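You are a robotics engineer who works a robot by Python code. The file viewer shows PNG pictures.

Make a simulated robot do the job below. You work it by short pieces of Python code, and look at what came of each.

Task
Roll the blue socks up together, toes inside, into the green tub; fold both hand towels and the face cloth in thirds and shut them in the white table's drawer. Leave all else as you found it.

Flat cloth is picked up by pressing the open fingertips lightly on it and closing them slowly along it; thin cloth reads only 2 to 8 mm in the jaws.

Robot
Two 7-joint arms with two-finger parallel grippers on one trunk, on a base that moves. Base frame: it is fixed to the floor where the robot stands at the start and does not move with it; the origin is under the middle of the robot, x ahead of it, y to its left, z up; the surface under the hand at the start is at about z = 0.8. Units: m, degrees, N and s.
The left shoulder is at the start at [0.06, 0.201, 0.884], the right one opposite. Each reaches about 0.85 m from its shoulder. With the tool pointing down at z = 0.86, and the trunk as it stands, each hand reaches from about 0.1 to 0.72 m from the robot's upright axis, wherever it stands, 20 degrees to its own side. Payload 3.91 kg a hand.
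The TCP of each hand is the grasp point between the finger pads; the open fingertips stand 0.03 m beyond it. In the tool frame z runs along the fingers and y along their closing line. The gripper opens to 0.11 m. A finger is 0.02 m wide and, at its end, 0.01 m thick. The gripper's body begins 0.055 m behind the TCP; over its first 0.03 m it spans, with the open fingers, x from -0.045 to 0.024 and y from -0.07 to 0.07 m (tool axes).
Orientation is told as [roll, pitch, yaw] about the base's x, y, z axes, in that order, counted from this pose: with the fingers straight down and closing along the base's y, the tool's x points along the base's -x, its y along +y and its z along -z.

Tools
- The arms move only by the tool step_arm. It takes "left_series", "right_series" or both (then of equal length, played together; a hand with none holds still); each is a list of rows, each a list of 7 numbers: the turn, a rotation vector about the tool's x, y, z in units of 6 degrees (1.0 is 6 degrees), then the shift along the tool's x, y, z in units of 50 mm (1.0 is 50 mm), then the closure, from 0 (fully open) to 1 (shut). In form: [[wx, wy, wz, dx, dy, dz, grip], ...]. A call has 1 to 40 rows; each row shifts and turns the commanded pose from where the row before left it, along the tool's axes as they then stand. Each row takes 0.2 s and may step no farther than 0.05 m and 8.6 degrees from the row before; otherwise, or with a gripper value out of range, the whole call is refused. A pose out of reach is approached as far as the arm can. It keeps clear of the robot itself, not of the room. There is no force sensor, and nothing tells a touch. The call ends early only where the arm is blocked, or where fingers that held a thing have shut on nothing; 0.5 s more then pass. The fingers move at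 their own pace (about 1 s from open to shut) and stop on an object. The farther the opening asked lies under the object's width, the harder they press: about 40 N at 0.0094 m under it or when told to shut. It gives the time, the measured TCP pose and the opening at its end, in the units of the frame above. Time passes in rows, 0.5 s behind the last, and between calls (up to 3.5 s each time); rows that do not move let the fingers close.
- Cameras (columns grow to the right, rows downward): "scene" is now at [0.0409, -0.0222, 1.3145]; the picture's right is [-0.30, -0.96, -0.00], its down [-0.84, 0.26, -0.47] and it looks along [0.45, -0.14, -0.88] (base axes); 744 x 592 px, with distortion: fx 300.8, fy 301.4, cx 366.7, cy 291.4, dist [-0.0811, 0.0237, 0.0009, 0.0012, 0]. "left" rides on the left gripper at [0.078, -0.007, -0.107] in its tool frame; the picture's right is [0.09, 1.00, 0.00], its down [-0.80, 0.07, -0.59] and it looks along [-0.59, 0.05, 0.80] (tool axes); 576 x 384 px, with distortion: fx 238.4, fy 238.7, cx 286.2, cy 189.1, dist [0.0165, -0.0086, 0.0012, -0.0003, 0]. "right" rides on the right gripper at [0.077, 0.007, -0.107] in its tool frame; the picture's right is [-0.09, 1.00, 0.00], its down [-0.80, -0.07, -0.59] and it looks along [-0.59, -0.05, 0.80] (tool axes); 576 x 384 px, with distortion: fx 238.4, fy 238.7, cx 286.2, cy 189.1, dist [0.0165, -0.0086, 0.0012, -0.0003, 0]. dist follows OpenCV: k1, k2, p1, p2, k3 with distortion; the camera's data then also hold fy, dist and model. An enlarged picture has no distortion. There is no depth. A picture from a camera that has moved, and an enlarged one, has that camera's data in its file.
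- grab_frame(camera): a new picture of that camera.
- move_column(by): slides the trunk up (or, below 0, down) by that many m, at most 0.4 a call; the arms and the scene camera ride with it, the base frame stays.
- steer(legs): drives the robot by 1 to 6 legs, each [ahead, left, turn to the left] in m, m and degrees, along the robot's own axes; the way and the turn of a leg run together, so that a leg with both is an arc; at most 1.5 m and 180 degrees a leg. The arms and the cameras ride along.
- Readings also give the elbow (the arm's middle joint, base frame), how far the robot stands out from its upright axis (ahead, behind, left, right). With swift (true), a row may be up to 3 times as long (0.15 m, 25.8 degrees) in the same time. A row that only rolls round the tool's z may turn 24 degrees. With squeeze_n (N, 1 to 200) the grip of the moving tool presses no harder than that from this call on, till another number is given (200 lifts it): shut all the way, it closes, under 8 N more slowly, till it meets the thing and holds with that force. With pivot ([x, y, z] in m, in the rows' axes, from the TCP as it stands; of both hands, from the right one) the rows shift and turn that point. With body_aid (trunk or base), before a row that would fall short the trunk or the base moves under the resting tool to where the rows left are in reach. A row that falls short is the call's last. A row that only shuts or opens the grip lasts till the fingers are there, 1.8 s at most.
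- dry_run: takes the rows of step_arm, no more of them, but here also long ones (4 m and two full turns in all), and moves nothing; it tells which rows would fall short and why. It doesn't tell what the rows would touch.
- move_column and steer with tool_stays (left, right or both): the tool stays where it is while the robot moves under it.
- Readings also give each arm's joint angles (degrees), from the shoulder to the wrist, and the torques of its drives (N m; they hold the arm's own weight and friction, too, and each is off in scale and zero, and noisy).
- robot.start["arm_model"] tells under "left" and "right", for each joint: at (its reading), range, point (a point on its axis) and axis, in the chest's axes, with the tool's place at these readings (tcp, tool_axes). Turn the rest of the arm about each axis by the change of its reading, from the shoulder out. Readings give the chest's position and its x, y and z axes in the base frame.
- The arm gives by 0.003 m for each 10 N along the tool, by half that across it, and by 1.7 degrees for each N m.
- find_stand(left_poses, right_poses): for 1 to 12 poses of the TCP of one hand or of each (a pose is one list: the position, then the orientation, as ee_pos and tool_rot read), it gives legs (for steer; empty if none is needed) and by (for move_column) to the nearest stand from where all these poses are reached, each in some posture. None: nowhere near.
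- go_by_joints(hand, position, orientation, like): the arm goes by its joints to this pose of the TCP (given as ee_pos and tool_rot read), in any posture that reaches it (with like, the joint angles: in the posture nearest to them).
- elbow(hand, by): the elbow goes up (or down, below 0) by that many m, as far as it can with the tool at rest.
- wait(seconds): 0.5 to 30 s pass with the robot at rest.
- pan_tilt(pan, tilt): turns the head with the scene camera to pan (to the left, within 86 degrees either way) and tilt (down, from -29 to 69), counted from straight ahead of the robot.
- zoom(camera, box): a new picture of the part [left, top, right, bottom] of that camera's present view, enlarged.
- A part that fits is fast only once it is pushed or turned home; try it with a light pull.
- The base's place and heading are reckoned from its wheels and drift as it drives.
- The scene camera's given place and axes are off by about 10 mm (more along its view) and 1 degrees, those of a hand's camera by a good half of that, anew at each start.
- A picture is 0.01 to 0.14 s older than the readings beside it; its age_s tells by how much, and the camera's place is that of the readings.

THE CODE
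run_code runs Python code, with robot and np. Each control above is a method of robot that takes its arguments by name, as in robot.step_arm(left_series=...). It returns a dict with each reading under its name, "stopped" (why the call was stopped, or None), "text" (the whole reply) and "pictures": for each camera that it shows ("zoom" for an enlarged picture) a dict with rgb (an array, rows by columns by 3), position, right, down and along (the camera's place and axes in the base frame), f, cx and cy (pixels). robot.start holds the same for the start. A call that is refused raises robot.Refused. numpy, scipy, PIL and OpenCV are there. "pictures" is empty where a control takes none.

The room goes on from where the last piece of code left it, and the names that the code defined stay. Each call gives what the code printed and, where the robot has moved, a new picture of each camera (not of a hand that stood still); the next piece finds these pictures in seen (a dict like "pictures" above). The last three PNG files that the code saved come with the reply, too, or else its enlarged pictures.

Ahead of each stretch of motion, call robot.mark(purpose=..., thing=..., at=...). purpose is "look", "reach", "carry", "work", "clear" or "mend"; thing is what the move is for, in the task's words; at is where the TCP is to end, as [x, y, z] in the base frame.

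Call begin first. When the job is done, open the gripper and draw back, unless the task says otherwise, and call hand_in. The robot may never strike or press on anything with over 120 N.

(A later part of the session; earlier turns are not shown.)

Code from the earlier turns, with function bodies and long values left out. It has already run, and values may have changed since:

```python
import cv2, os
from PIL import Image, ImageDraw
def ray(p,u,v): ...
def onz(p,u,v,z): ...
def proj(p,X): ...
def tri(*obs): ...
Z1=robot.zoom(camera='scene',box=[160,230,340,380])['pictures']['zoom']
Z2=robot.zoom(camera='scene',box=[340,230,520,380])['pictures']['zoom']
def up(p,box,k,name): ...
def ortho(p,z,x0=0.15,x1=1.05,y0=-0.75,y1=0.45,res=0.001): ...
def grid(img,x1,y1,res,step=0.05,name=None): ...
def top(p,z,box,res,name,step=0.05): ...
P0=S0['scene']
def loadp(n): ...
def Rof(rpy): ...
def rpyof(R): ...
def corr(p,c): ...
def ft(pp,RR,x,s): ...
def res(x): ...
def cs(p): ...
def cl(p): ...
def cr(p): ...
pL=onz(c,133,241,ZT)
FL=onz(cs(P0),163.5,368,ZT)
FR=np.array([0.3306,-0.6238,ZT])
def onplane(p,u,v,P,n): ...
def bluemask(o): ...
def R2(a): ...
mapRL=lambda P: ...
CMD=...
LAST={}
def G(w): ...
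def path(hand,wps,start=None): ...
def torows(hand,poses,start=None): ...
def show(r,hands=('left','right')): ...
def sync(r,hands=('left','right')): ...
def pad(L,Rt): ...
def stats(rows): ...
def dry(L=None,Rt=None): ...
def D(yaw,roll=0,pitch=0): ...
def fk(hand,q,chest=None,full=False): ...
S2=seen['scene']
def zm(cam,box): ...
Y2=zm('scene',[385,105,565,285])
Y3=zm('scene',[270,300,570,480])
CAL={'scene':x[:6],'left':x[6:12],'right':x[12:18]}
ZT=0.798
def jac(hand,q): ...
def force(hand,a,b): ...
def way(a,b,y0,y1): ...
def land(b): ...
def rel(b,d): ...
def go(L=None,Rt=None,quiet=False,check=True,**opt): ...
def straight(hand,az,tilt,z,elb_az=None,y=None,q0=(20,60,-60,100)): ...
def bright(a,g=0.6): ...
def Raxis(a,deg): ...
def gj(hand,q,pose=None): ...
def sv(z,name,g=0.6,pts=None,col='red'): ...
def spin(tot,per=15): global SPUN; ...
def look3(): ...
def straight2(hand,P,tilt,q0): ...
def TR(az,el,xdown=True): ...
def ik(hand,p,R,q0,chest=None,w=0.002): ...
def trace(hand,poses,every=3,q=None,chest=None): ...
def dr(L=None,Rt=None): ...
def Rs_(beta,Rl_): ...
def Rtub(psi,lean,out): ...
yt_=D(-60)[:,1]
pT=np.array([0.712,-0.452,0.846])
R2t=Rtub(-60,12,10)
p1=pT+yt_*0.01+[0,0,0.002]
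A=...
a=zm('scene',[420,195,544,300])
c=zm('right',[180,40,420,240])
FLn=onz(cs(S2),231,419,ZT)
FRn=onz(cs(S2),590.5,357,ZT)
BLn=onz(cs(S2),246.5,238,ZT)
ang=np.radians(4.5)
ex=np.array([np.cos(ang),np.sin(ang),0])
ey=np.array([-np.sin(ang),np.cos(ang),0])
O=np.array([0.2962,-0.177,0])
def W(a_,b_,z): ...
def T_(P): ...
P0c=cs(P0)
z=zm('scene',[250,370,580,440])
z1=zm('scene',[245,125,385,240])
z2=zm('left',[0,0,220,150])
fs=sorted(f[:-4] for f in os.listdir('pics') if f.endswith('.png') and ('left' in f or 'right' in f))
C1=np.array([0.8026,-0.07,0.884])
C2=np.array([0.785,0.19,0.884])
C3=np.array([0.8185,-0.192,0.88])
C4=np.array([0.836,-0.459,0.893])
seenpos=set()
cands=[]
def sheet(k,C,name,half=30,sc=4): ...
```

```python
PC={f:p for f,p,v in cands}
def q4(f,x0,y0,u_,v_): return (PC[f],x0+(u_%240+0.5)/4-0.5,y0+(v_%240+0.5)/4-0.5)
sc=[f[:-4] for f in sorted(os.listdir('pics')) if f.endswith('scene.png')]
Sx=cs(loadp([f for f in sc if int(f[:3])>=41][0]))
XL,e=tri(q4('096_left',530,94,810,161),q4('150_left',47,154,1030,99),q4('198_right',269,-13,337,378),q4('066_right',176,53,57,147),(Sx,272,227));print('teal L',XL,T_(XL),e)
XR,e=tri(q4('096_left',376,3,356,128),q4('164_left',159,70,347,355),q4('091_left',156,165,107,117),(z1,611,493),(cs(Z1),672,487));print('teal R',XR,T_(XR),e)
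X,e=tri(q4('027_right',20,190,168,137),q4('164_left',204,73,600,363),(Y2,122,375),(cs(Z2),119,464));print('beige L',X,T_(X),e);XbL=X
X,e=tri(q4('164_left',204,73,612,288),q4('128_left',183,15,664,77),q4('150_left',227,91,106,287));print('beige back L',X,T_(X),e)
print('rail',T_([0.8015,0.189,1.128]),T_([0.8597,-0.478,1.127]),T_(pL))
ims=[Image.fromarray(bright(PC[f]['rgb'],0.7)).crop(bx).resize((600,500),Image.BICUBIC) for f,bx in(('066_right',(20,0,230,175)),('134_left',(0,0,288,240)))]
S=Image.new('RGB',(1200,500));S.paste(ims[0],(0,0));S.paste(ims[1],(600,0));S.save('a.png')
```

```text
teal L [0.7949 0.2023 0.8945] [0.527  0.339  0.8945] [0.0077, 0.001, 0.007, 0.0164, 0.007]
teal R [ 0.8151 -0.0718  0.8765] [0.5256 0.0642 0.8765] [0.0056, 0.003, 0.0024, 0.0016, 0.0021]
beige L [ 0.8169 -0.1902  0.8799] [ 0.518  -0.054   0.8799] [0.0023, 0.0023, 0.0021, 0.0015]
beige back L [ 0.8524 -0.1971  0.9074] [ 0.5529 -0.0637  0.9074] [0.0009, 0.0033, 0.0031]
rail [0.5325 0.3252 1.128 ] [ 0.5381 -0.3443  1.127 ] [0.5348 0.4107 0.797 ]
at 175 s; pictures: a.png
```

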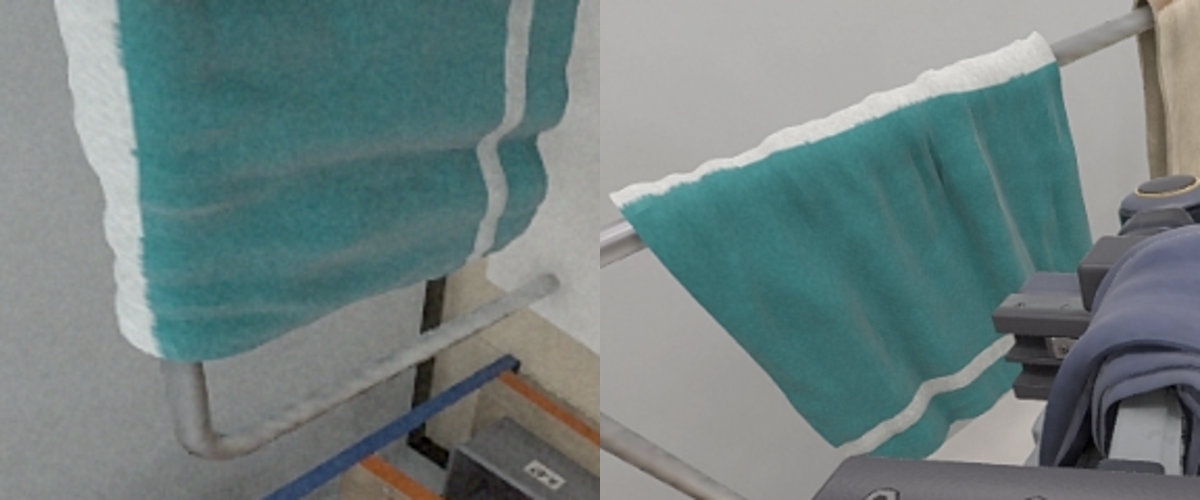

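```python
ez=np.array([0,0,1.])
SG={'left':1,'right':-1}
def Rside(h,phi,gam,rho):
    s=SG[h];f,g=np.radians([phi,gam]);dh=np.cos(f)*ex-s*np.sin(f)*ey
    z=np.cos(g)*dh-np.sin(g)*ez;x=np.sin(g)*dh+np.cos(g)*ez
    return np.stack([x,np.cross(z,x),z],1)@Raxis([0,0,1],-s*rho)
def tipP(h,n,a_,b_,z_,phi,gam,rho,g):
    R=Rside(h,phi,gam,rho);return (n,W(a_,b_,z_)-0.03*R[:,2],R,g)
def seq(h,bc0,bc,hw=0.105):
    s=SG[h]
    return [tipP(h,8,0.40,bc0+s*hw,0.98,55,10,40,1),tipP(h,9,0.27,bc0+0.03+s*hw,1.2,65,0,105,1),tipP(h,9,0.2,bc+s*hw,1.48,70,-5,150,1),
      tipP(h,8,0.38,bc+s*hw,1.33,70,0,175,1),tipP(h,12,0.04,bc+s*hw,0.98,80,25,180,1),tipP(h,10,0.19,bc+s*hw,0.815,75,52,245,1)]
PH={'left':33,'right':45}
def grasp_pose(h,C,back=0.0,bite=0.045,gam=15,phi=None,clear=0.016):
    s=SG[h];phi=PH[h] if phi is None else phi;R=Rside(h,phi,gam,0);w=bite*np.cos(np.radians(phi))+clear
    Pin=W(C[0]-0.002,C[1]-s*bite,C[2]+0.010);out=R[:,1]*np.sign(R[:,1]@ey*s)
    return Pin+out*w/2-(0.03+back)*R[:,2],R,w,Pin,out
CT={'left':np.array([0.522,0.335,0.885]),'right':np.array([0.522,0.063,0.88])}
pl1,Rl1,wl,_,_=grasp_pose('left',CT['left'],0.07);pr1,Rr1,wr,_,_=grasp_pose('right',CT['right'],0.07)
print(pl1,pr1,rpyof(Rl1),rpyof(Rr1))
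AL=path('left',[(7,[0.56,0.19,1.03],Rside('left',42,18,8),G(0.04)),(9,pl1,Rl1,G(wl))])
AR=path('right',[(8,[0.61,-0.37,0.99],D(-100,0,0)@Raxis([0,1,0],20),G(0.08)),(10,[0.60,-0.24,0.97],Rside('right',45,42,0),G(0.06)),(8,pr1,Rr1,G(wr))])
for h,A,pp in(('left',AL,pl1),('right',AR,pr1)):
    print(h);pg,Rg,w,_,_=grasp_pose(h,CT[h])
    Bq=path(h,[(4,pg,Rg,None)]+seq(h,0.2,0.3),start=A[-1])
    trace(h,A+Bq,4)
```

```text
[0.7198 0.2226 0.9209] [ 0.7616 -0.1175  0.9159] [ -0.   75.  151.5] [   0.    75.  -130.5]
left
4 [0.526 0.156 1.08 ] [  66.   39.   76.  118. -119.   -1. -104.] 0.0 [0.15 0.47 1.24]
8 [0.573 0.196 1.015] [  63.   52.   69.  110. -131.    2. -116.] 0.0 [0.18 0.5  1.17]
12 [0.638 0.215 0.962] [  58.   65.   65.   97. -138.    3. -122.] 0.0 [0.22 0.49 1.1 ]
16 [0.72  0.223 0.921] [  48.   74.   61.   78. -141.   -1. -125.] 0.0 [0.28 0.46 1.06]
20 [0.779 0.19  0.903] [  35.   79.   53.   61. -140.   -6. -122.] 0.0 [0.33 0.4  1.05]
24 [0.731 0.184 0.93 ] [  36.   68.   44.   69. -133.  -19. -102.] 0.0 [0.31 0.42 1.11]
28 [0.652 0.181 0.985] [  43.   57.   44.   84. -128.  -31.  -86.] 0.0 [0.27 0.45 1.16]
32 [0.591 0.187 1.066] [  46.   41.   42.   93. -122.  -42.  -55.] 0.0 [0.22 0.44 1.24]
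36 [0.535 0.2   1.173] [  51.   25.   44.   97. -116.  -56.  -20.] 0.0 [0.15 0.41 1.3 ]
40 [0.492 0.224 1.308] [  55.   10.   44.   88. -112.  -72.   20.] 0.0 [0.09 0.36 1.35]
44 [0.457 0.259 1.452] [  54.    7.   44.   64. -114.  -83.   65.] 0.0 [0.08 0.35 1.36]
48 [0.479 0.275 1.463] [  48.   14.   43.   54. -120.  -82.   86.] 0.0 [0.12 0.37 1.34]
52 [0.603 0.283 1.378] [  30.   36.   36.   36. -134.  -81.   97.] 0.0 [0.23 0.39 1.28]
56 [0.606 0.282 1.28 ] [  36.   36.   35.   50. -135.  -79.   91.] 0.0 [0.22 0.41 1.27]
60 [0.464 0.27  1.158] [  56.   18.   33.   93. -130.  -79.   65.] 0.0 [0.12 0.39 1.33]
64 [0.322 0.258 1.039] [  68.    9.   26.  121. -138.  -78.   40.] 0.0 [0.08 0.36 1.35]
68 [0.302 0.256 0.954] [  67.   16.   21.  127. -143.  -61.   45.] 0.0 [0.1  0.4  1.33]
72 [0.345 0.257 0.888] [  55.   26.   16.  125. -141.  -41.   73.] 0.0 [0.14 0.42 1.3 ]
76 [0.448 0.259 0.839] [  29.   38.    1.  106. -147.  -37.  117.] 0.0 [0.24 0.39 1.27]
right
4 [ 0.639 -0.413  0.971] [ 10.  52. -26.  44.  15.  73.  51.] 0.0 [ 0.32 -0.32  1.23]
8 [ 0.61 -0.37  0.99] [  9.  51. -26.  45.  21.  85.  73.] 0.0 [ 0.32 -0.31  1.24]
12 [ 0.604 -0.321  0.986] [  6.  43. -23.  63.  31.  70.  77.] 0.0 [ 0.29 -0.31  1.28]
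16 [ 0.6   -0.268  0.976] [  6.  38. -19.  80.  43.  53.  77.] 0.0 [ 0.27 -0.31  1.3 ]
20 [ 0.614 -0.211  0.961] [10. 39. -8. 88. 62. 41. 65.] 0.0 [ 0.27 -0.32  1.29]
24 [ 0.703 -0.15   0.933] [12. 57.  2. 71. 74. 41. 55.] 0.0 [ 0.34 -0.32  1.21]
28 [ 0.794 -0.083  0.902] [ 7. 79.  2. 39. 73. 43. 65.] 0.0 [ 0.39 -0.26  1.1 ]
32 [ 0.79  -0.068  0.906] [ 6. 80.  1. 37. 73. 45. 76.] 0.0 [ 0.39 -0.25  1.1 ]
36 [ 0.711 -0.075  0.955] [ 9. 63.  5. 66. 79. 47. 81.] 0.0 [ 0.36 -0.3   1.18]
40 [ 0.641 -0.075  1.021] [ 10.  49.   6.  82.  80.  52. 102.] 0.0 [ 0.31 -0.32  1.25]
44 [ 0.582 -0.068  1.118] [  8.  35.   7.  92.  79.  57. 136.] 0.0 [ 0.25 -0.32  1.31]
48 [ 0.534 -0.055  1.231] [-20.  23. -24.  94.  89.  69. 172.] 0.15 [ 0.18 -0.27  1.36]
49 [ 0.523 -0.049  1.268] [-11.  18.  -8.  97.  90.  63. 172.] 2.38 [ 0.16 -0.29  1.36]
50 [ 0.512 -0.041  1.308] [ 18.  17.  32. 100.  90.  50. 172.] 4.5 [ 0.15 -0.34  1.35]
51 [ 0.502 -0.032  1.349] [ 43.  25.  74. 102.  90.  28. 172.] 6.15 [ 0.17 -0.4   1.31]
52 [ 0.492 -0.023  1.388] [ 44.  40.  98. 101.  90.   0. 172.] 7.01 [ 0.22 -0.43  1.25]
56 [0.472 0.004 1.477] [ 19.  54. 118.  68. 127. -50. 138.] 0.0 [ 0.32 -0.35  1.21]
60 [0.562 0.014 1.426] [ 13.  61. 113.  56. 129. -54. 136.] 0.0 [ 0.35 -0.32  1.18]
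64 [0.652 0.018 1.33 ] [ 10.  71. 110.  44. 130. -58. 131.] 0.0 [ 0.38 -0.29  1.14]
68 [0.565 0.012 1.221] [ 29.  75. 106.  79. 127. -50. 144.] 0.0 [ 0.35 -0.38  1.08]
72 [ 0.405 -0.     1.096] [ 51.  74.  99. 120. 120. -37. 159.] 0.0 [ 0.27 -0.47  1.06]
76 [ 0.318 -0.007  0.993] [ 59.  72.  86. 137. 109. -30. 164.] 0.0 [ 0.23 -0.49  1.06]
80 [ 0.338 -0.003  0.919] [ 34.  46.  47. 136. 131.   3. 172.] 0.0 [ 0.26 -0.41  1.23]
84 [0.408 0.007 0.861] [ 16.  51.  30. 120. 161.  -3. 172.] 0.0 [ 0.31 -0.34  1.23]
85 [0.435 0.01  0.849] [ 16.  55.  30. 113. 164.  -8. 172.] 0.98 [ 0.33 -0.34  1.21]
86 [0.467 0.014 0.839] [ 18.  60.  31. 104. 164. -15. 172.] 2.71 [ 0.34 -0.34  1.18]
at 175 s; pictures: none, as the robot has not moved
```

```python
_Rside=Rside
def Rside(h,phi,gam,rho): return _Rside(h,phi,gam,rho+180)
pl1,Rl1,wl,_,_=grasp_pose('left',CT['left'],0.07,gam=20);pr1,Rr1,wr,_,_=grasp_pose('right',CT['right'],0.07,gam=20)
qL1,e=ik('left',pl1,Rl1,[30,65,30,75,35,25,-90],w=0.004);print(qL1.round(),e)
AR=path('right',[(8,[0.62,-0.36,0.99],D(-10)@Raxis([0,1,0],-20),G(0.08)),(8,[0.62,-0.24,0.97],Rside('right',35,45,0),G(0.06)),(7,pr1,Rr1,G(wr))])
for h,A,q0 in(('left',[(pl1,Rl1,0)],qL1),('right',AR,None)):
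    print(h);pg,Rg,w,_,_=grasp_pose(h,CT[h],gam=20)
    Bq=path(h,[(4,pg,Rg,None)]+seq(h,0.2,0.3),start=A[-1])
    trace(h,A+Bq,5,q=q0)
dr(None,AR)
```

```text
[  42.   67.   52.   77.   26.    2. -102.] 0.0054268470369801805
left
5 [0.78  0.19  0.905] [ 31.  74.  45.  61.  26.   6. -99.] 0.0 [0.34 0.39 1.09]
10 [0.71  0.183 0.944] [ 39.  66.  47.  73.  35.  20. -87.] 0.0 [0.3  0.43 1.12]
15 [0.621 0.183 1.02 ] [ 49.  53.  50.  89.  46.  32. -66.] 0.0 [0.24 0.46 1.18]
20 [0.548 0.197 1.145] [ 55.  32.  52.  97.  57.  49. -26.] 0.0 [0.16 0.44 1.27]
25 [0.492 0.224 1.308] [63. 11. 54. 88. 65. 70. 21.] 0.0 [0.09 0.37 1.35]
30 [0.453 0.266 1.471] [60.  9. 54. 60. 63. 82. 74.] 0.0 [0.09 0.36 1.35]
35 [0.541 0.28  1.426] [41. 26. 48. 46. 46. 79. 93.] 0.0 [0.17 0.4  1.31]
40 [0.624 0.283 1.306] [34. 41. 41. 41. 39. 79. 97.] 0.0 [0.24 0.41 1.25]
45 [0.464 0.27  1.158] [63. 19. 42. 93. 47. 77. 67.] 0.0 [0.11 0.4  1.32]
50 [0.304 0.257 1.014] [ 78.  11.  34. 124.  38.  74.  38.] 0.0 [0.07 0.38 1.34]
55 [0.317 0.256 0.919] [ 69.  22.  27. 127.  35.  49.  60.] 0.0 [0.1  0.42 1.31]
60 [0.416 0.258 0.849] [ 40.  35.  11. 113.  31.  34. 108.] 0.0 [0.21 0.41 1.27]
right
5 [ 0.633 -0.397  0.979] [  4.  42. -21.  64.   1.  50.   7.] 0.0 [ 0.29 -0.3   1.28]
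10 [ 0.62  -0.333  0.988] [  3.  35. -13.  78.  -4.  38. -16.] 0.0 [ 0.25 -0.31  1.31]
15 [ 0.62  -0.256  0.974] [ 25.  36.  18.  87.   6.  27. -57.] 0.0 [ 0.24 -0.37  1.28]
20 [ 0.677 -0.171  0.948] [ 33.  55.  39.  79.   9.  21. -78.] 0.0 [ 0.29 -0.41  1.18]
25 [ 0.795 -0.082  0.906] [ 18.  83.  45.  38.   8.  32. -87.] 0.0 [ 0.38 -0.31  1.06]
30 [ 0.775 -0.069  0.917] [ 20.  82.  46.  43.  13.  34. -78.] 0.0 [ 0.38 -0.32  1.06]
35 [ 0.673 -0.076  0.985] [ 35.  69.  54.  76.  24.  27. -66.] 0.0 [ 0.32 -0.41  1.11]
40 [ 0.596 -0.07   1.092] [ 38.  51.  55.  90.  41.  33. -34.] 0.0 [ 0.27 -0.43  1.2 ]
45 [ 0.534 -0.055  1.231] [39. 32. 59. 94. 55. 41.  4.] 0.0 [ 0.2  -0.41  1.28]
50 [ 0.484 -0.014  1.423] [22. 17. 54. 76. 50. 47. 60.] 0.0 [ 0.15 -0.35  1.34]
55 [0.5   0.01  1.463] [ 9. 22. 47. 64. 42. 48. 90.] 0.0 [ 0.19 -0.33  1.34]
60 [0.644 0.018 1.353] [ 1. 46. 38. 42. 35. 55. 99.] 0.0 [ 0.31 -0.28  1.27]
65 [0.565 0.012 1.221] [16. 37. 43. 79. 41. 46. 85.] 0.0 [ 0.26 -0.35  1.29]
70 [ 0.37  -0.003  1.066] [ 40.  27.  56. 127.  58.  31.  54.] 0.0 [ 0.18 -0.4   1.3 ]
75 [ 0.323 -0.006  0.954] [ 41.  42.  53. 138.  65.   7.  45.] 0.0 [ 0.23 -0.43  1.24]
80 [0.384 0.004 0.874] [ 33.  58.  49. 126.  85. -14.  54.] 0.0 [ 0.3  -0.41  1.17]
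R (23, np.float64(0.0364), np.float64(6.89)) every row is in reach
at 175 s; pictures: scene
```

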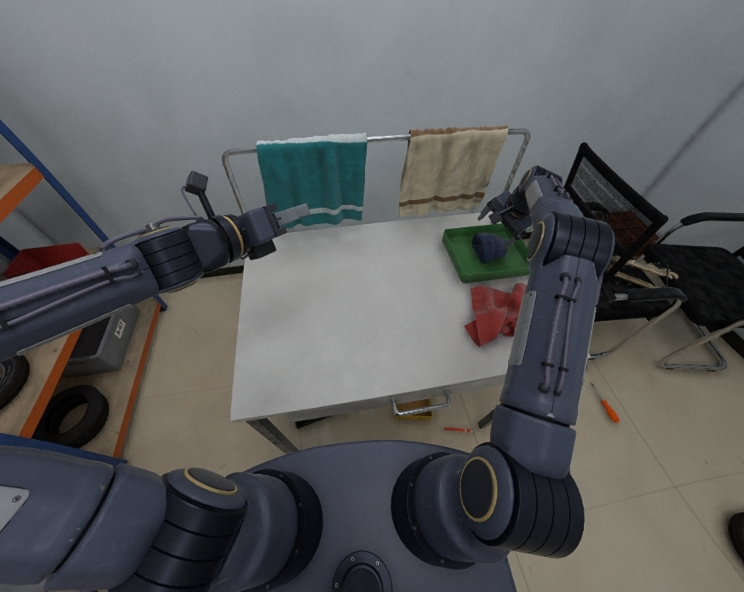

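```python
qL1,e=ik('left',pl1,Rl1,[20,60,20,77,60,22,-115],w=0.004);print(qL1.round(),e)
def jline(h,q1,n=8):
    q0=np.array(LAST[h+'_joint angles'])
    for t in np.linspace(0,1,n+1):
        p,R,pts=fk(h,q0+(np.array(q1)-q0)*t,full=True);print(round(t,2),'tip',T_(p+0.03*R[:,2]).round(3),'cam',T_(p+R@[0.09,0,-0.107]).round(3),'elb',pts[3].round(2))
jline('left',qL1)
```

```text
[  30.   58.   27.   77.   93.   16. -151.] 0.01960714972461235
0.0 tip [0.232 0.219 1.154] cam [0.198 0.34  1.259] elb [0.13 0.43 1.3 ]
0.12 tip [0.279 0.251 1.139] cam [0.246 0.387 1.224] elb [0.15 0.43 1.28]
0.25 tip [0.316 0.277 1.11 ] cam [0.282 0.424 1.173] elb [0.17 0.44 1.27]
0.38 tip [0.345 0.295 1.074] cam [0.305 0.448 1.115] elb [0.19 0.44 1.25]
0.5 tip [0.369 0.305 1.038] cam [0.318 0.46  1.056] elb [0.22 0.44 1.24]
0.62 tip [0.392 0.311 1.005] cam [0.324 0.46  1.002] elb [0.24 0.43 1.22]
0.75 tip [0.418 0.317 0.975] cam [0.329 0.454 0.955] elb [0.26 0.43 1.21]
0.88 tip [0.447 0.329 0.947] cam [0.336 0.444 0.915] elb [0.29 0.41 1.19]
1.0 tip [0.48  0.348 0.919] cam [0.346 0.435 0.881] elb [0.31 0.4  1.17]
at 175 s; pictures: none, as the robot has not moved
```

```python
qL1,e=ik('left',pl1,Rl1,[36,62,40,77,72,8,-138],w=0.004);print(qL1.round(),e)
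robot.mark(purpose='reach',thing='teal hand towel',at=pl1.tolist())
r=gj('left',qL1,pose=(pl1,Rl1))
robot.mark(purpose='reach',thing='teal hand towel',at=pr1.tolist())
AL=path('left',[(len(AR),None,None,G(wl))])
r=go(AL,AR)
a=zm('scene',[245,180,385,290]);sv(a,'a.png',0.7)
b=zm('left',[130,20,450,240]);c=zm('right',[130,20,450,240])
sv(b,'b.png',0.7,pts=[W(*CT['left'])]);sv(c,'c.png',0.7,pts=[W(*CT['right'])])
```

```text
[  40.   64.   46.   77.   72.    5. -143.] 0.00423476957782532
t 179.0 stopped: None
left [0.7223 0.2213 0.9295] [0.4, -70.2, -28.8] open 0.0162 err [ 0.0002 -0.0001  0.0003] 0.3 
   q [40.8, 64.6, 48.0, 78.1, 72.0, 3.8, -144.9] tau [-5.14, -17.25, 5.96, -1.78, -0.01, 0.87, -0.16] elb [0.291, 0.439, 1.122]
t 184.2 stopped: None
left [0.7222 0.2215 0.9297] [-0.1, -70.0, -28.5] open 0.0543 err [0.0001 0.0001 0.0005] 0.1 
   q [39.9, 63.6, 46.2, 78.0, 72.3, 5.0, -143.6] tau [-4.27, -16.41, 6.23, -2.02, 0.08, 0.71, -0.17] elb [0.292, 0.435, 1.128]
right [ 0.7628 -0.116   0.9257] [-1.0, -70.2, 50.3] open 0.0482 err [-0.0005 -0.0005  0.0015] 0.4 
   q [26.1, 75.1, 47.0, 53.7, 8.6, 27.6, -88.4] tau [-7.53, -20.52, 5.73, -1.6, 0.46, -0.02, -0.04] elb [0.353, -0.366, 1.085]
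at 184 s; pictures: scene, right, left, a.png, b.png, c.png
```

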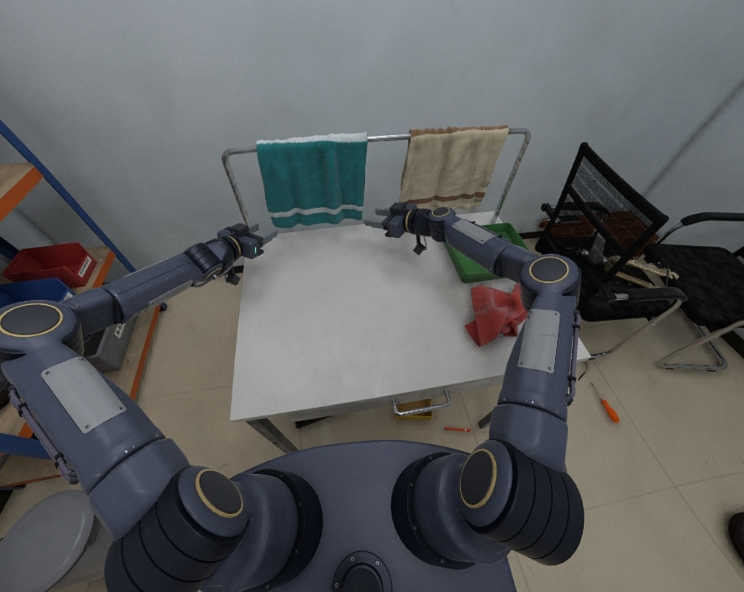

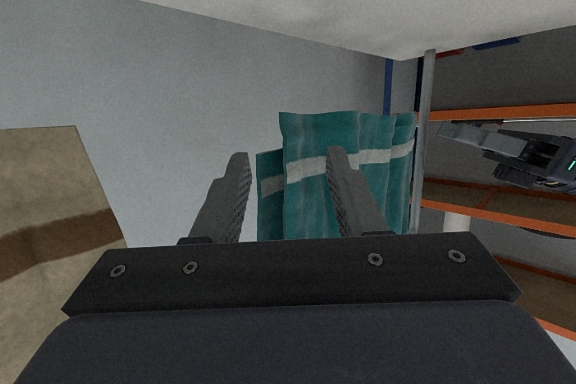

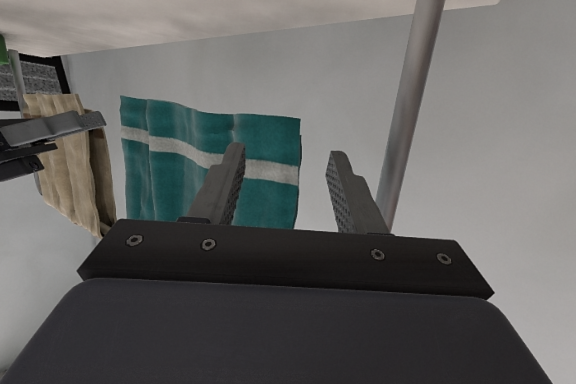

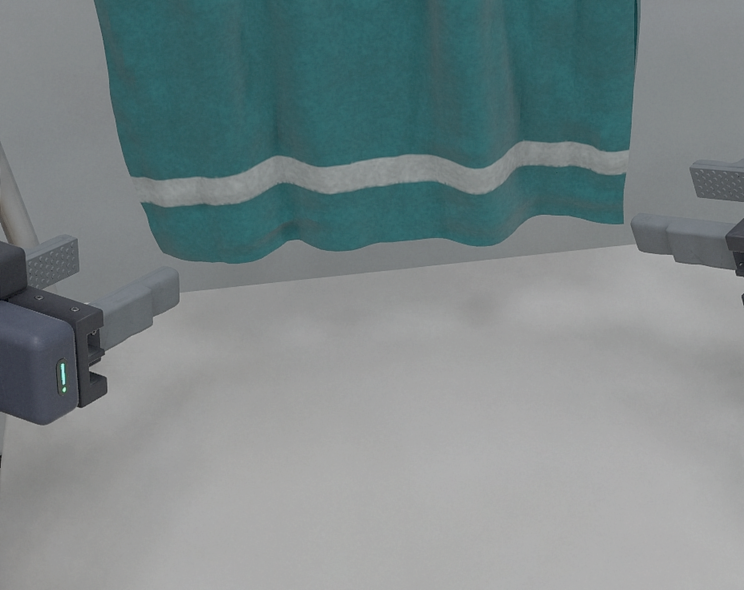

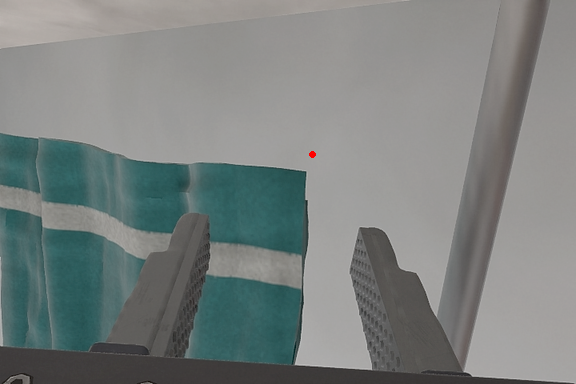

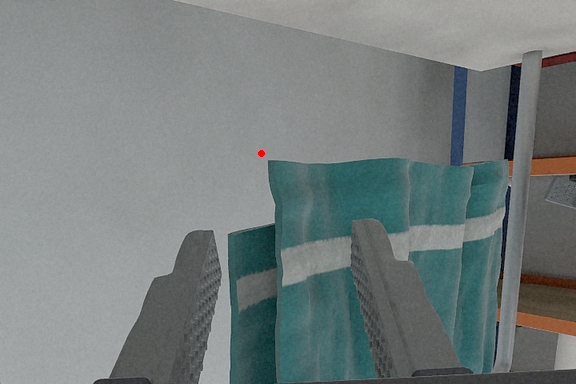

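```python
Lp=cl(seen['left']);Rp=cr(seen['right'])
X,e=tri((b,306,171),(c,508,161),(a,164,256));print('L',T_(X),e);CT['left']=T_(X)
X,e=tri((c,268,160),(Lp,120.5,95.5),(a,623,224));print('R',T_(X),e);CT['right']=T_(X)
for aa in(0.545,0.555,0.565): print('back R',T_(onplane(c,228,233,W(aa,0,0),ex)),'back L',T_(onplane(b,308,200,W(aa,0,0),ex)))
for aa in (0.52,0.53):print('hem near L',T_(onplane(b,200,163,W(aa,0,0),ex)))
print(T_(tri((b,195,163),(a,275,245))[0]),T_(tri((b,120,155),(a,340,250))[0]))
```

```text
L [0.52   0.3327 0.8919] [0.001, 0.0007, 0.0015]
R [0.5159 0.0638 0.8822] [0.0022, 0.0014, 0.0021]
back R [0.545  0.0578 0.9144] back L [0.545  0.3228 0.907 ]
back R [0.555  0.0648 0.916 ] back L [0.555  0.3175 0.9076]
back R [0.565  0.0718 0.9175] back L [0.565  0.3122 0.9083]
hem near L [0.52   0.2683 0.8927]
hem near L [0.53   0.2592 0.8926]
[0.5157 0.2689 0.893 ] [0.5006 0.2309 0.8939]
at 184 s; pictures: none, as the robot has not moved
```

```python
def take(C,dz,gam={'left':20,'right':20},phi={'left':None,'right':None},bite=0.042):
    P={}
    for h in('left','right'):
        pg,Rg,w,Pin,out=grasp_pose(h,C[h]+np.array([0,0,dz[h]]),gam=gam[h],phi=phi[h],bite=bite,clear=0.018)
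        pc_=Pin+out*0.008-0.03*Rg[:,2]
        P[h]=path(h,[(2,pg-Rg[:,2]*0.05,Rg,G(w)),(4,pg,Rg,G(w))])
        P[h]+=path(h,[(1,pg,Rg,G(w-0.008)),(5,pc_,Rg,1.0),(1,pc_,Rg,1.0)],start=P[h][-1])
    return P
P=take(CT,{'left':-0.005,'right':0.0})
robot.mark(purpose='reach',thing='teal hand towel',at=P['left'][-1][0].tolist())
r=go(P['left'],P['right'],squeeze_n=200)
a=zm('scene',[245,170,385,280]);sv(a,'a.png',0.7)
b=zm('left',[130,40,450,260]);c=zm('right',[130,40,450,260])
sv(b,'b.png',0.7);sv(c,'c.png',0.7)
```

```text
t 188.0 stopped: None
left [0.769  0.1742 0.9075] [-0.4, -70.0, -28.3] open 0.0042 err [0.0002 0.0003 0.0004] 0.2 
   q [29.3, 70.5, 41.2, 65.8, 69.8, 5.3, -138.6] tau [-5.86, -18.18, 5.17, -2.72, 0.02, 0.8, -0.09] elb [0.338, 0.387, 1.106]
right [ 0.7887 -0.0582  0.9038] [-1.4, -70.0, 50.7] open 0.0031 err [ 0.0007 -0.0004  0.0013] 0.5 
   q [17.4, 82.2, 45.3, 43.0, 7.9, 27.2, -87.1] tau [-7.58, -20.33, 4.93, -1.88, 0.53, 0.0, -0.06] elb [0.38, -0.311, 1.062]
at 188 s; pictures: scene, right, left, a.png, b.png, c.png
```

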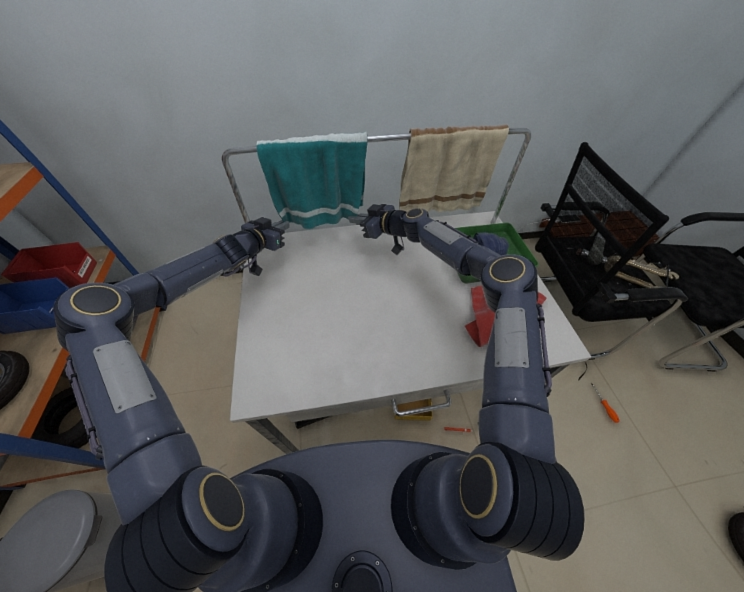

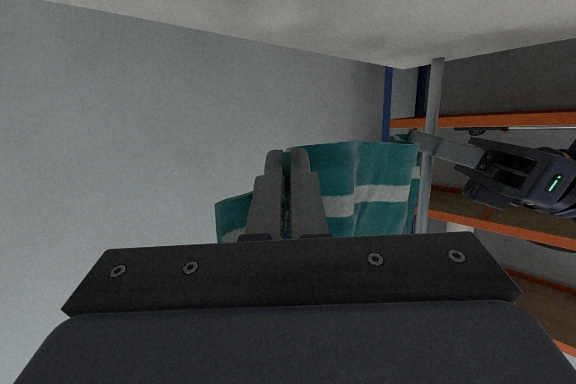

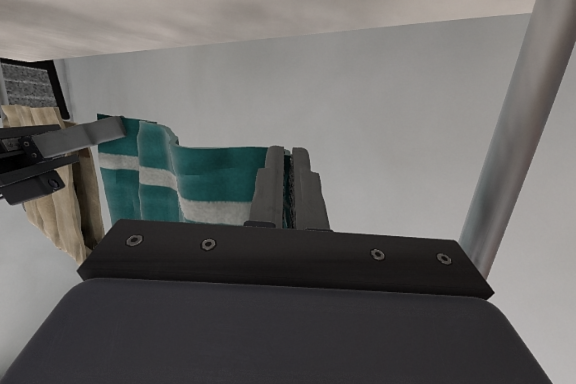

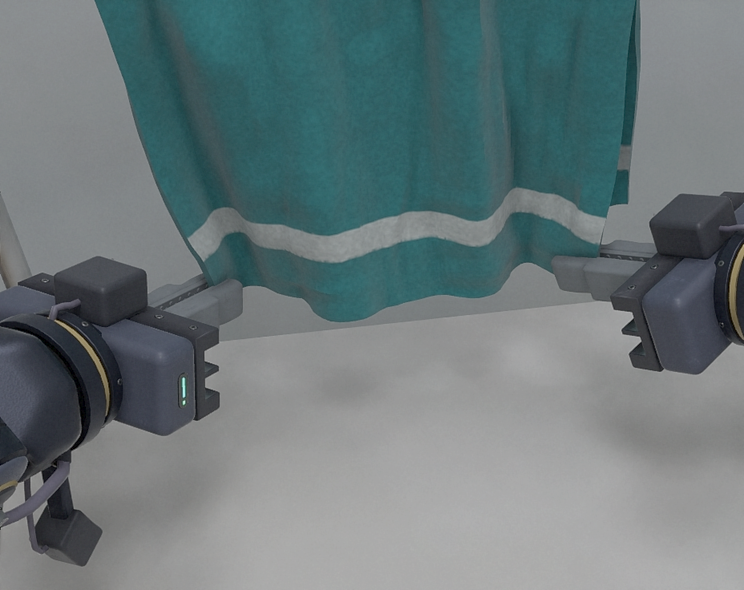

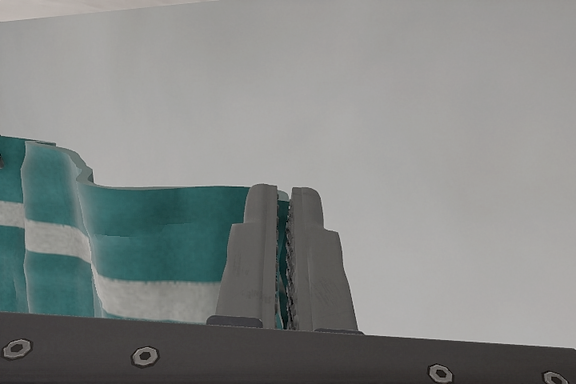

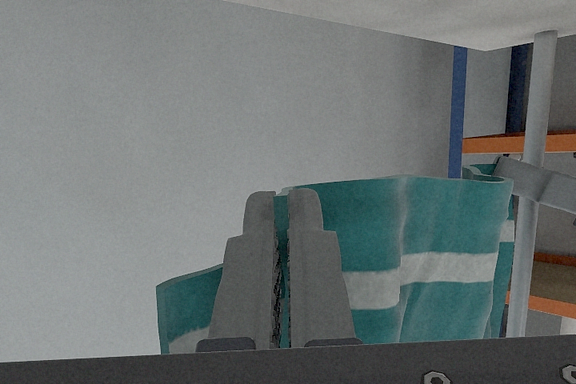

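```python
def both(fn): return [path(h,fn(h)) for h in('left','right')]
robot.mark(purpose='carry',thing='teal hand towel',at=W(0.38,0.4,1.33).tolist())
L,Rt=both(lambda h:[tipP(h,8,0.385,0.2+SG[h]*0.108,0.985,55,12,45,1)])
r=go(L,Rt)
a=zm('scene',[225,125,405,290]);sv(a,'a.png',0.7)
```

```text
t 190.4 stopped: None
left [0.6371 0.1826 0.9917] [-73.1, -43.6, 27.5] open 0.0039 err [-0.0001 -0.0003  0.0005] 0.2 
   q [33.7, 47.3, 26.1, 88.1, 69.9, 39.0, -89.5] tau [-3.93, -15.43, 4.79, -3.26, 0.61, 0.66, -0.12] elb [0.267, 0.409, 1.222]
right [ 0.6577 -0.08    0.9916] [73.2, -44.1, -18.8] open 0.0031 err [-0.0002  0.0004  0.0004] 0.4 
   q [36.0, 64.3, 52.8, 80.8, 26.7, 24.9, -61.6] tau [-5.85, -17.8, 7.23, -1.04, 0.6, 0.31, -0.03] elb [0.306, -0.42, 1.13]
at 190 s; pictures: scene, right, left, a.png
```

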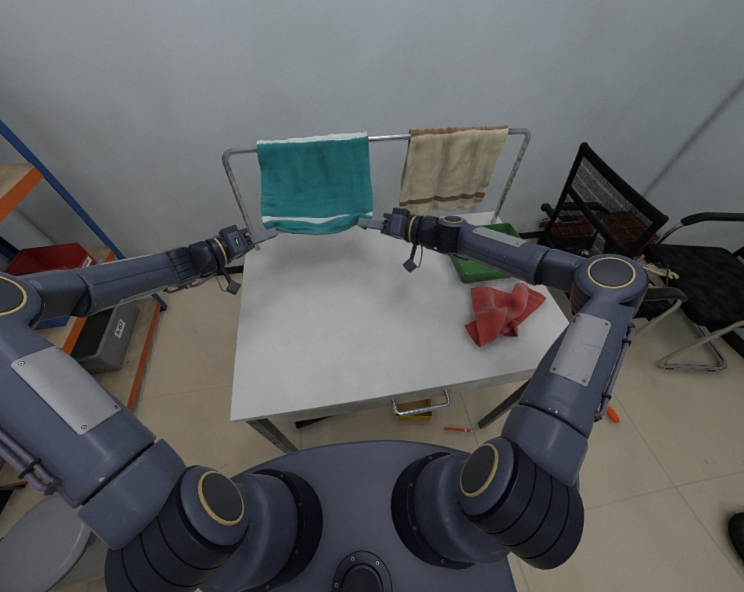

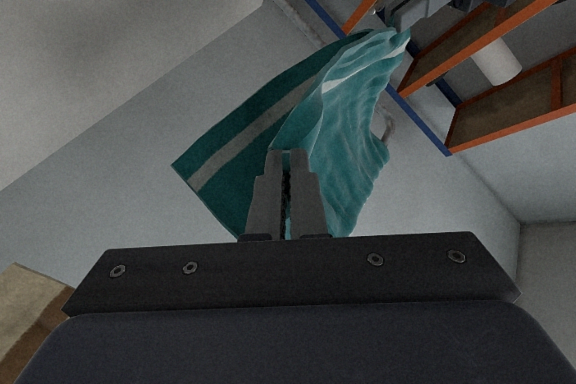

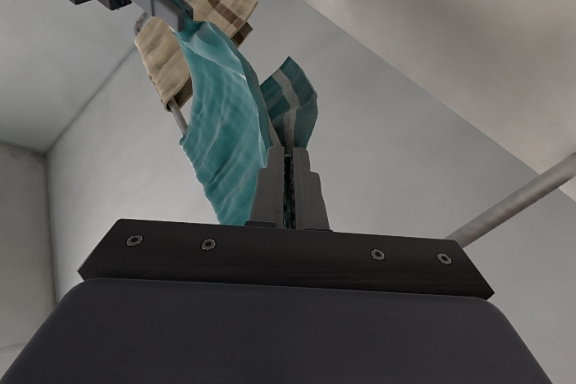

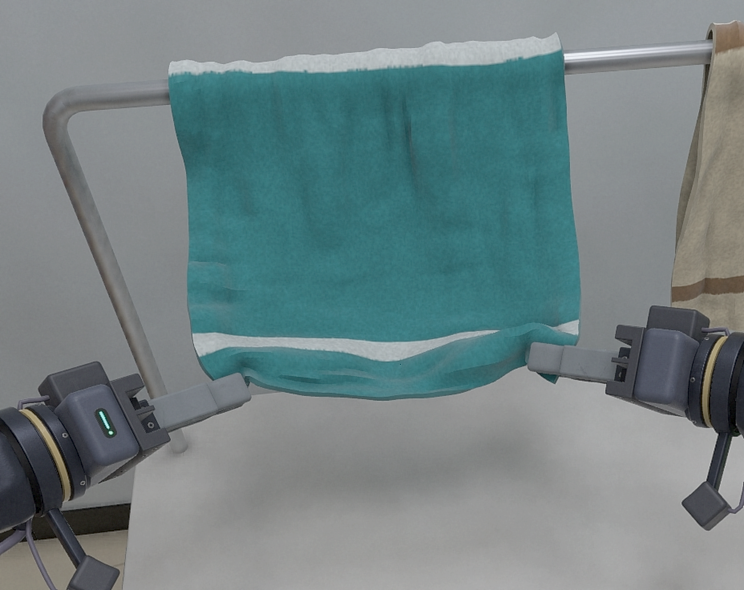

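```python
hw=0.114
L,Rt=both(lambda h:[tipP(h,8,0.29,0.205+SG[h]*hw,1.17,65,0,100,1),tipP(h,8,0.245,0.21+SG[h]*hw,1.38,70,-5,135,1),tipP(h,8,0.225,0.215+SG[h]*hw,1.53,70,-12,152,1)])
r=go(L,Rt)
```

```text
t 197.2 stopped: None
left [0.4821 0.1954 1.5239] [-114.7, 59.6, 2.5] open 0.0025 err [-0.0004  0.0001  0.0001] 0.4 
   q [24.1, 10.0, 27.5, 56.5, 68.3, 70.5, 82.5] tau [-1.92, -9.7, 2.22, -5.73, 1.1, -0.49, -0.11] elb [0.114, 0.338, 1.358]
right [ 0.5    -0.0864  1.5224] [114.2, 59.3, 5.7] open 0.0028 err [-0.0047  0.0005 -0.0014] 0.4 
   q [17.4, 20.7, 47.1, 53.8, 51.2, 59.2, 85.9] tau [-3.66, -12.43, 3.51, -4.48, 1.08, -0.43, -0.02] elb [0.174, -0.343, 1.339]
at 197 s; pictures: scene, right, left
```

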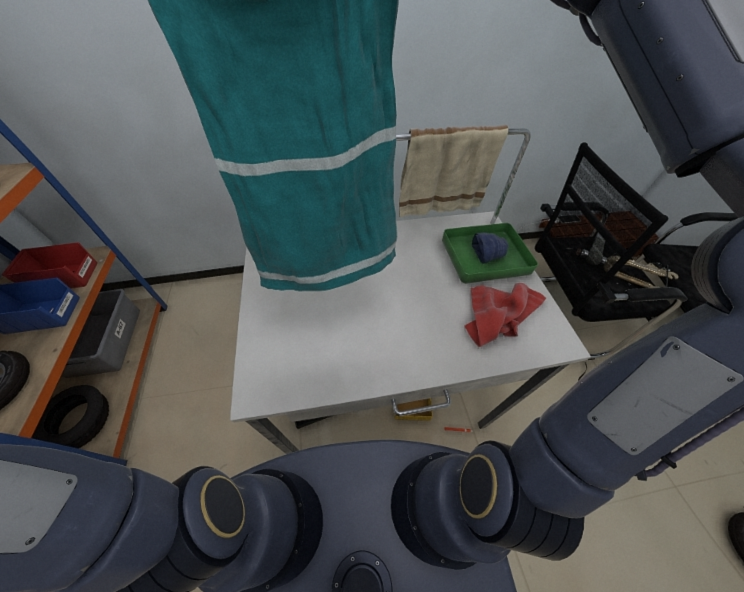

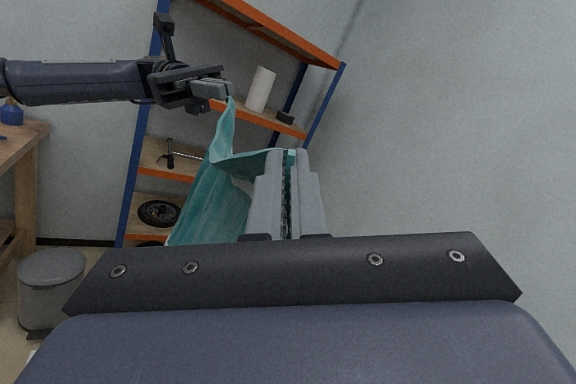

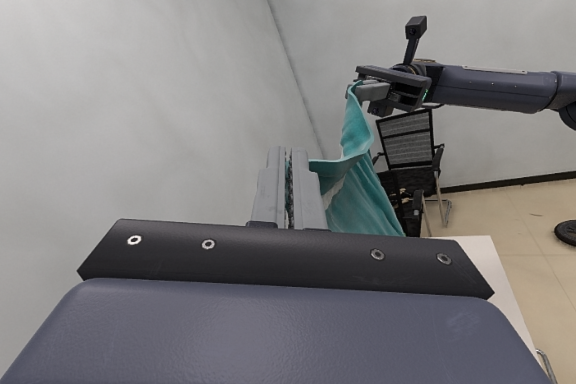

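```python
Sg=cs(robot.grab_frame(camera='scene')['pictures']['scene'])
a=zm('scene',[190,100,430,310]);sv(a,'a.png',0.7)
b=zm('left',[220,40,460,240]);c=zm('right',[140,50,380,250])
sv(b,'b.png',0.7);sv(c,'c.png',0.7)
```

```text
at 201 s; pictures: a.png, b.png, c.png
```

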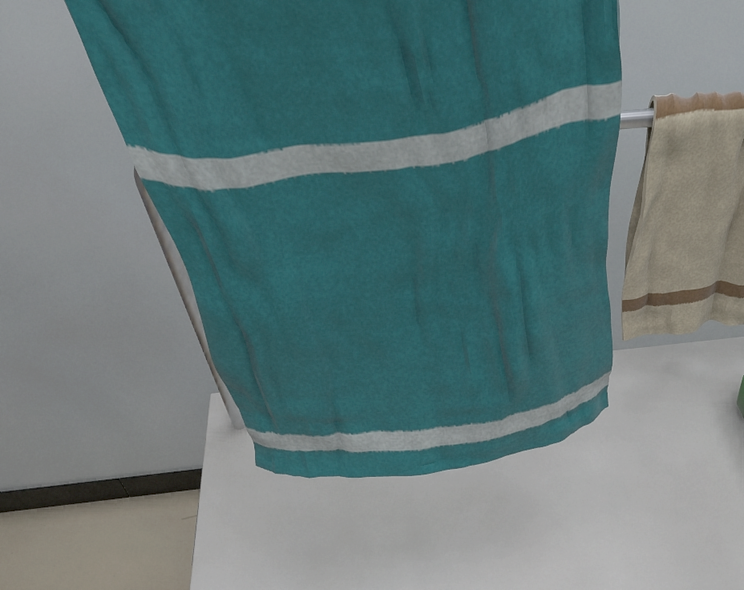

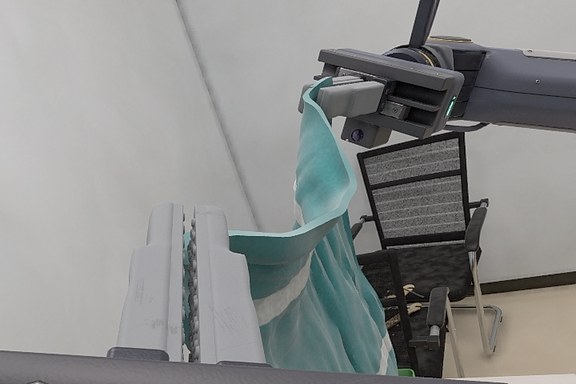

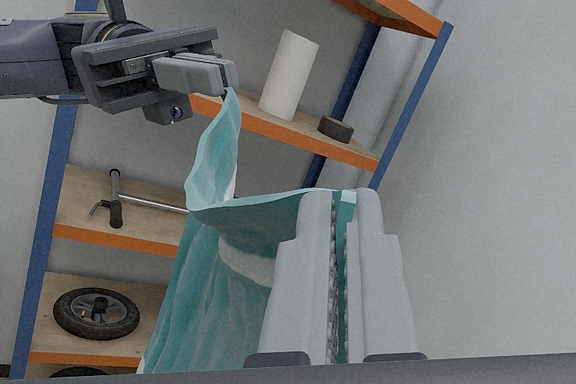

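```python
for aa in(0.20,0.215,0.23):
    print(aa,[T_(onplane(a,*uv,W(aa,0,0),ex)).round(3).tolist() for uv in((256,465),(608,405),(400,477),(133,160),(621,98))])
print(T_(tri((b,355,190),(c,190,210))[0]),T_(tri((b,318,82),(c,345,190))[0]),T_(tri((b,190,235),(c,228,90))[0]))
for h in('left','right'): print(T_(CMD[h][0]+0.03*CMD[h][1][:,2]))
```

```text
0.2 [[0.2, 0.308, 1.065], [0.2, 0.053, 1.084], [0.2, 0.21, 1.035], [0.2, 0.31, 1.286], [0.2, 0.064, 1.299]]
0.215 [[0.215, 0.313, 1.05], [0.215, 0.048, 1.07], [0.215, 0.211, 1.018], [0.215, 0.315, 1.279], [0.215, 0.06, 1.293]]
0.23 [[0.23, 0.317, 1.035], [0.23, 0.044, 1.055], [0.23, 0.212, 1.002], [0.23, 0.319, 1.272], [0.23, 0.056, 1.286]]
[0.1955 0.19   1.4847] [0.2168 0.098  1.5404] [0.2289 0.3244 1.527 ]
[0.225 0.329 1.53 ]
[0.225 0.101 1.53 ]
at 201 s; pictures: none, as the robot has not moved
```

```python
BB={'left':0.422,'right':0.177};DZ={'left':0.007,'right':-0.007}
L,Rt=both(lambda h:[tipP(h,7,0.31,BB[h]-0.035,1.44+DZ[h],72,-8,165,1),tipP(h,9,0.415,BB[h],1.335+DZ[h],70,0,175,1)])
dr(L,Rt)
L2,R2_=[path(h,[tipP(h,3,0.405,BB[h],1.30+DZ[h],70,2,172,1),tipP(h,3,0.355,BB[h],1.265+DZ[h],72,4,168,1),tipP(h,13,0.055,BB[h],0.975+DZ[h],80,28,178,1)],start=s[-1]) for h,s in(('left',L),('right',Rt))]
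dr(L+L2,Rt+R2_)
robot.mark(purpose='carry',thing='teal hand towel',at=L[-1][0].tolist())
r=go(L,Rt)
```

```text
L (16, np.float64(0.0199), np.float64(2.01)) R (16, np.float64(0.0202), np.float64(2.01)) left hand would fall short: row 15, 16 (row 15: joint 4 at its end (1 is at the shoulder); short by 0.005 m and 0.0 degrees; the last pose is in reach with the trunk moved by 0.05 m; with body_aid the robot looks for a place from which the rows are in reach)
L (35, np.float64(0.0399), np.float64(2.03)) R (35, np.float64(0.0399), np.float64(2.03)) left hand would fall short: row 15, 16 (row 15: joint 4 at its end (1 is at the shoulder); short by 0.005 m and 0.0 degrees; another posture of the arm reaches the last pose; with body_aid the robot looks for a place from which the rows are in reach)
Traceback (most recent call last):
  File "code75", line 8, in <module>
    r=go(L,Rt)
  File "code23", line 12, in go
    if 'every row is in reach' not in t: raise RuntimeError(t)
                                         ^^^^^^^^^^^^^^^^^^^^^
RuntimeError: left hand would fall short: row 15, 16 (row 15: joint 4 at its end (1 is at the shoulder); short by 0.005 m and 0.0 degrees; the last pose is in reach with the trunk moved by 0.05 m; with body_aid the robot looks for a place from which the rows are in reach)
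at 203 s; pictures: scene
```

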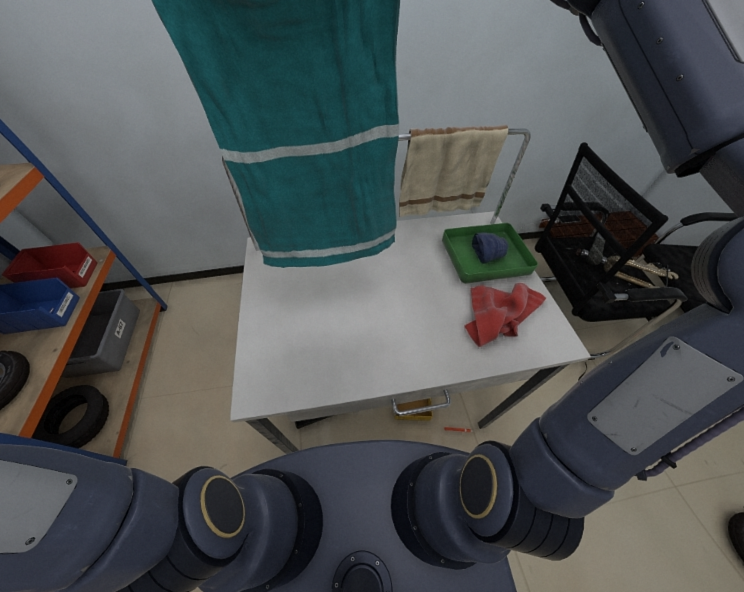

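```python
L,Rt=both(lambda h:[tipP(h,7,0.31,BB[h]-0.035,1.44+DZ[h],65,-10,165,1),tipP(h,10,0.41,BB[h],1.33+DZ[h],58,-5,175,1),
   tipP(h,3,0.402,BB[h],1.30+DZ[h],58,-2,172,1),tipP(h,4,0.352,BB[h],1.263+DZ[h],62,2,168,1),tipP(h,14,0.055,BB[h],0.975+DZ[h],80,28,178,1)])
robot.mark(purpose='carry',thing='teal hand towel',at=L[-1][0].tolist())
r=go(L,Rt)
def topT(p,z,box,res,name,step=0.05,g=0.8):
    a0,a1,b0,b1=box;A_,B_=np.meshgrid(np.arange(a1,a0,-res),np.arange(b1,b0,-res),indexing='ij')
    Pw=O+A_.reshape(-1,1)*ex+B_.reshape(-1,1)*ey+np.array([0,0,z]);uv=proj(p,Pw).astype(np.float32)
    c=Pw-p['position'];dep=c@p['along'];uv[(dep<=0)|(np.hypot(c@p['right'],c@p['down'])>2*dep)]=-10
    uv=uv.reshape(A_.shape+(2,));img=cv2.remap(p['rgb'],uv[...,0],uv[...,1],cv2.INTER_CUBIC)
    return grid(bright(img,g),a1,b1,res,step,name)
a=zm('scene',[180,230,420,430]);topT(a,ZT+0.003,(-0.03,0.5,0.05,0.5),0.0006,'a.png')
```

```text
t 212.1 stopped: None
left [0.3119 0.2732 0.9959] [-3.8, 62.1, 100.0] open 0.0025 err [ 0.0006 -0.0005 -0.0002] 0.3 
   q [51.2, 11.9, 4.9, 120.4, 37.8, 74.5, 34.0] tau [-0.57, -9.98, 1.0, -2.61, 0.53, 0.77, -0.16] elb [0.104, 0.366, 1.346]
right [ 0.3354 -0.0218  0.98  ] [4.8, 61.9, -90.4] open 0.0028 err [ 0.0008  0.0008 -0.0021] 0.5 
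   q [37.9, 31.7, 46.1, 133.7, 53.1, 24.1, 44.9] tau [-2.71, -10.17, 3.77, -1.25, 0.43, 0.82, -0.1] elb [0.2, -0.403, 1.286]
at 212 s; pictures: scene, right, left, a.png
```

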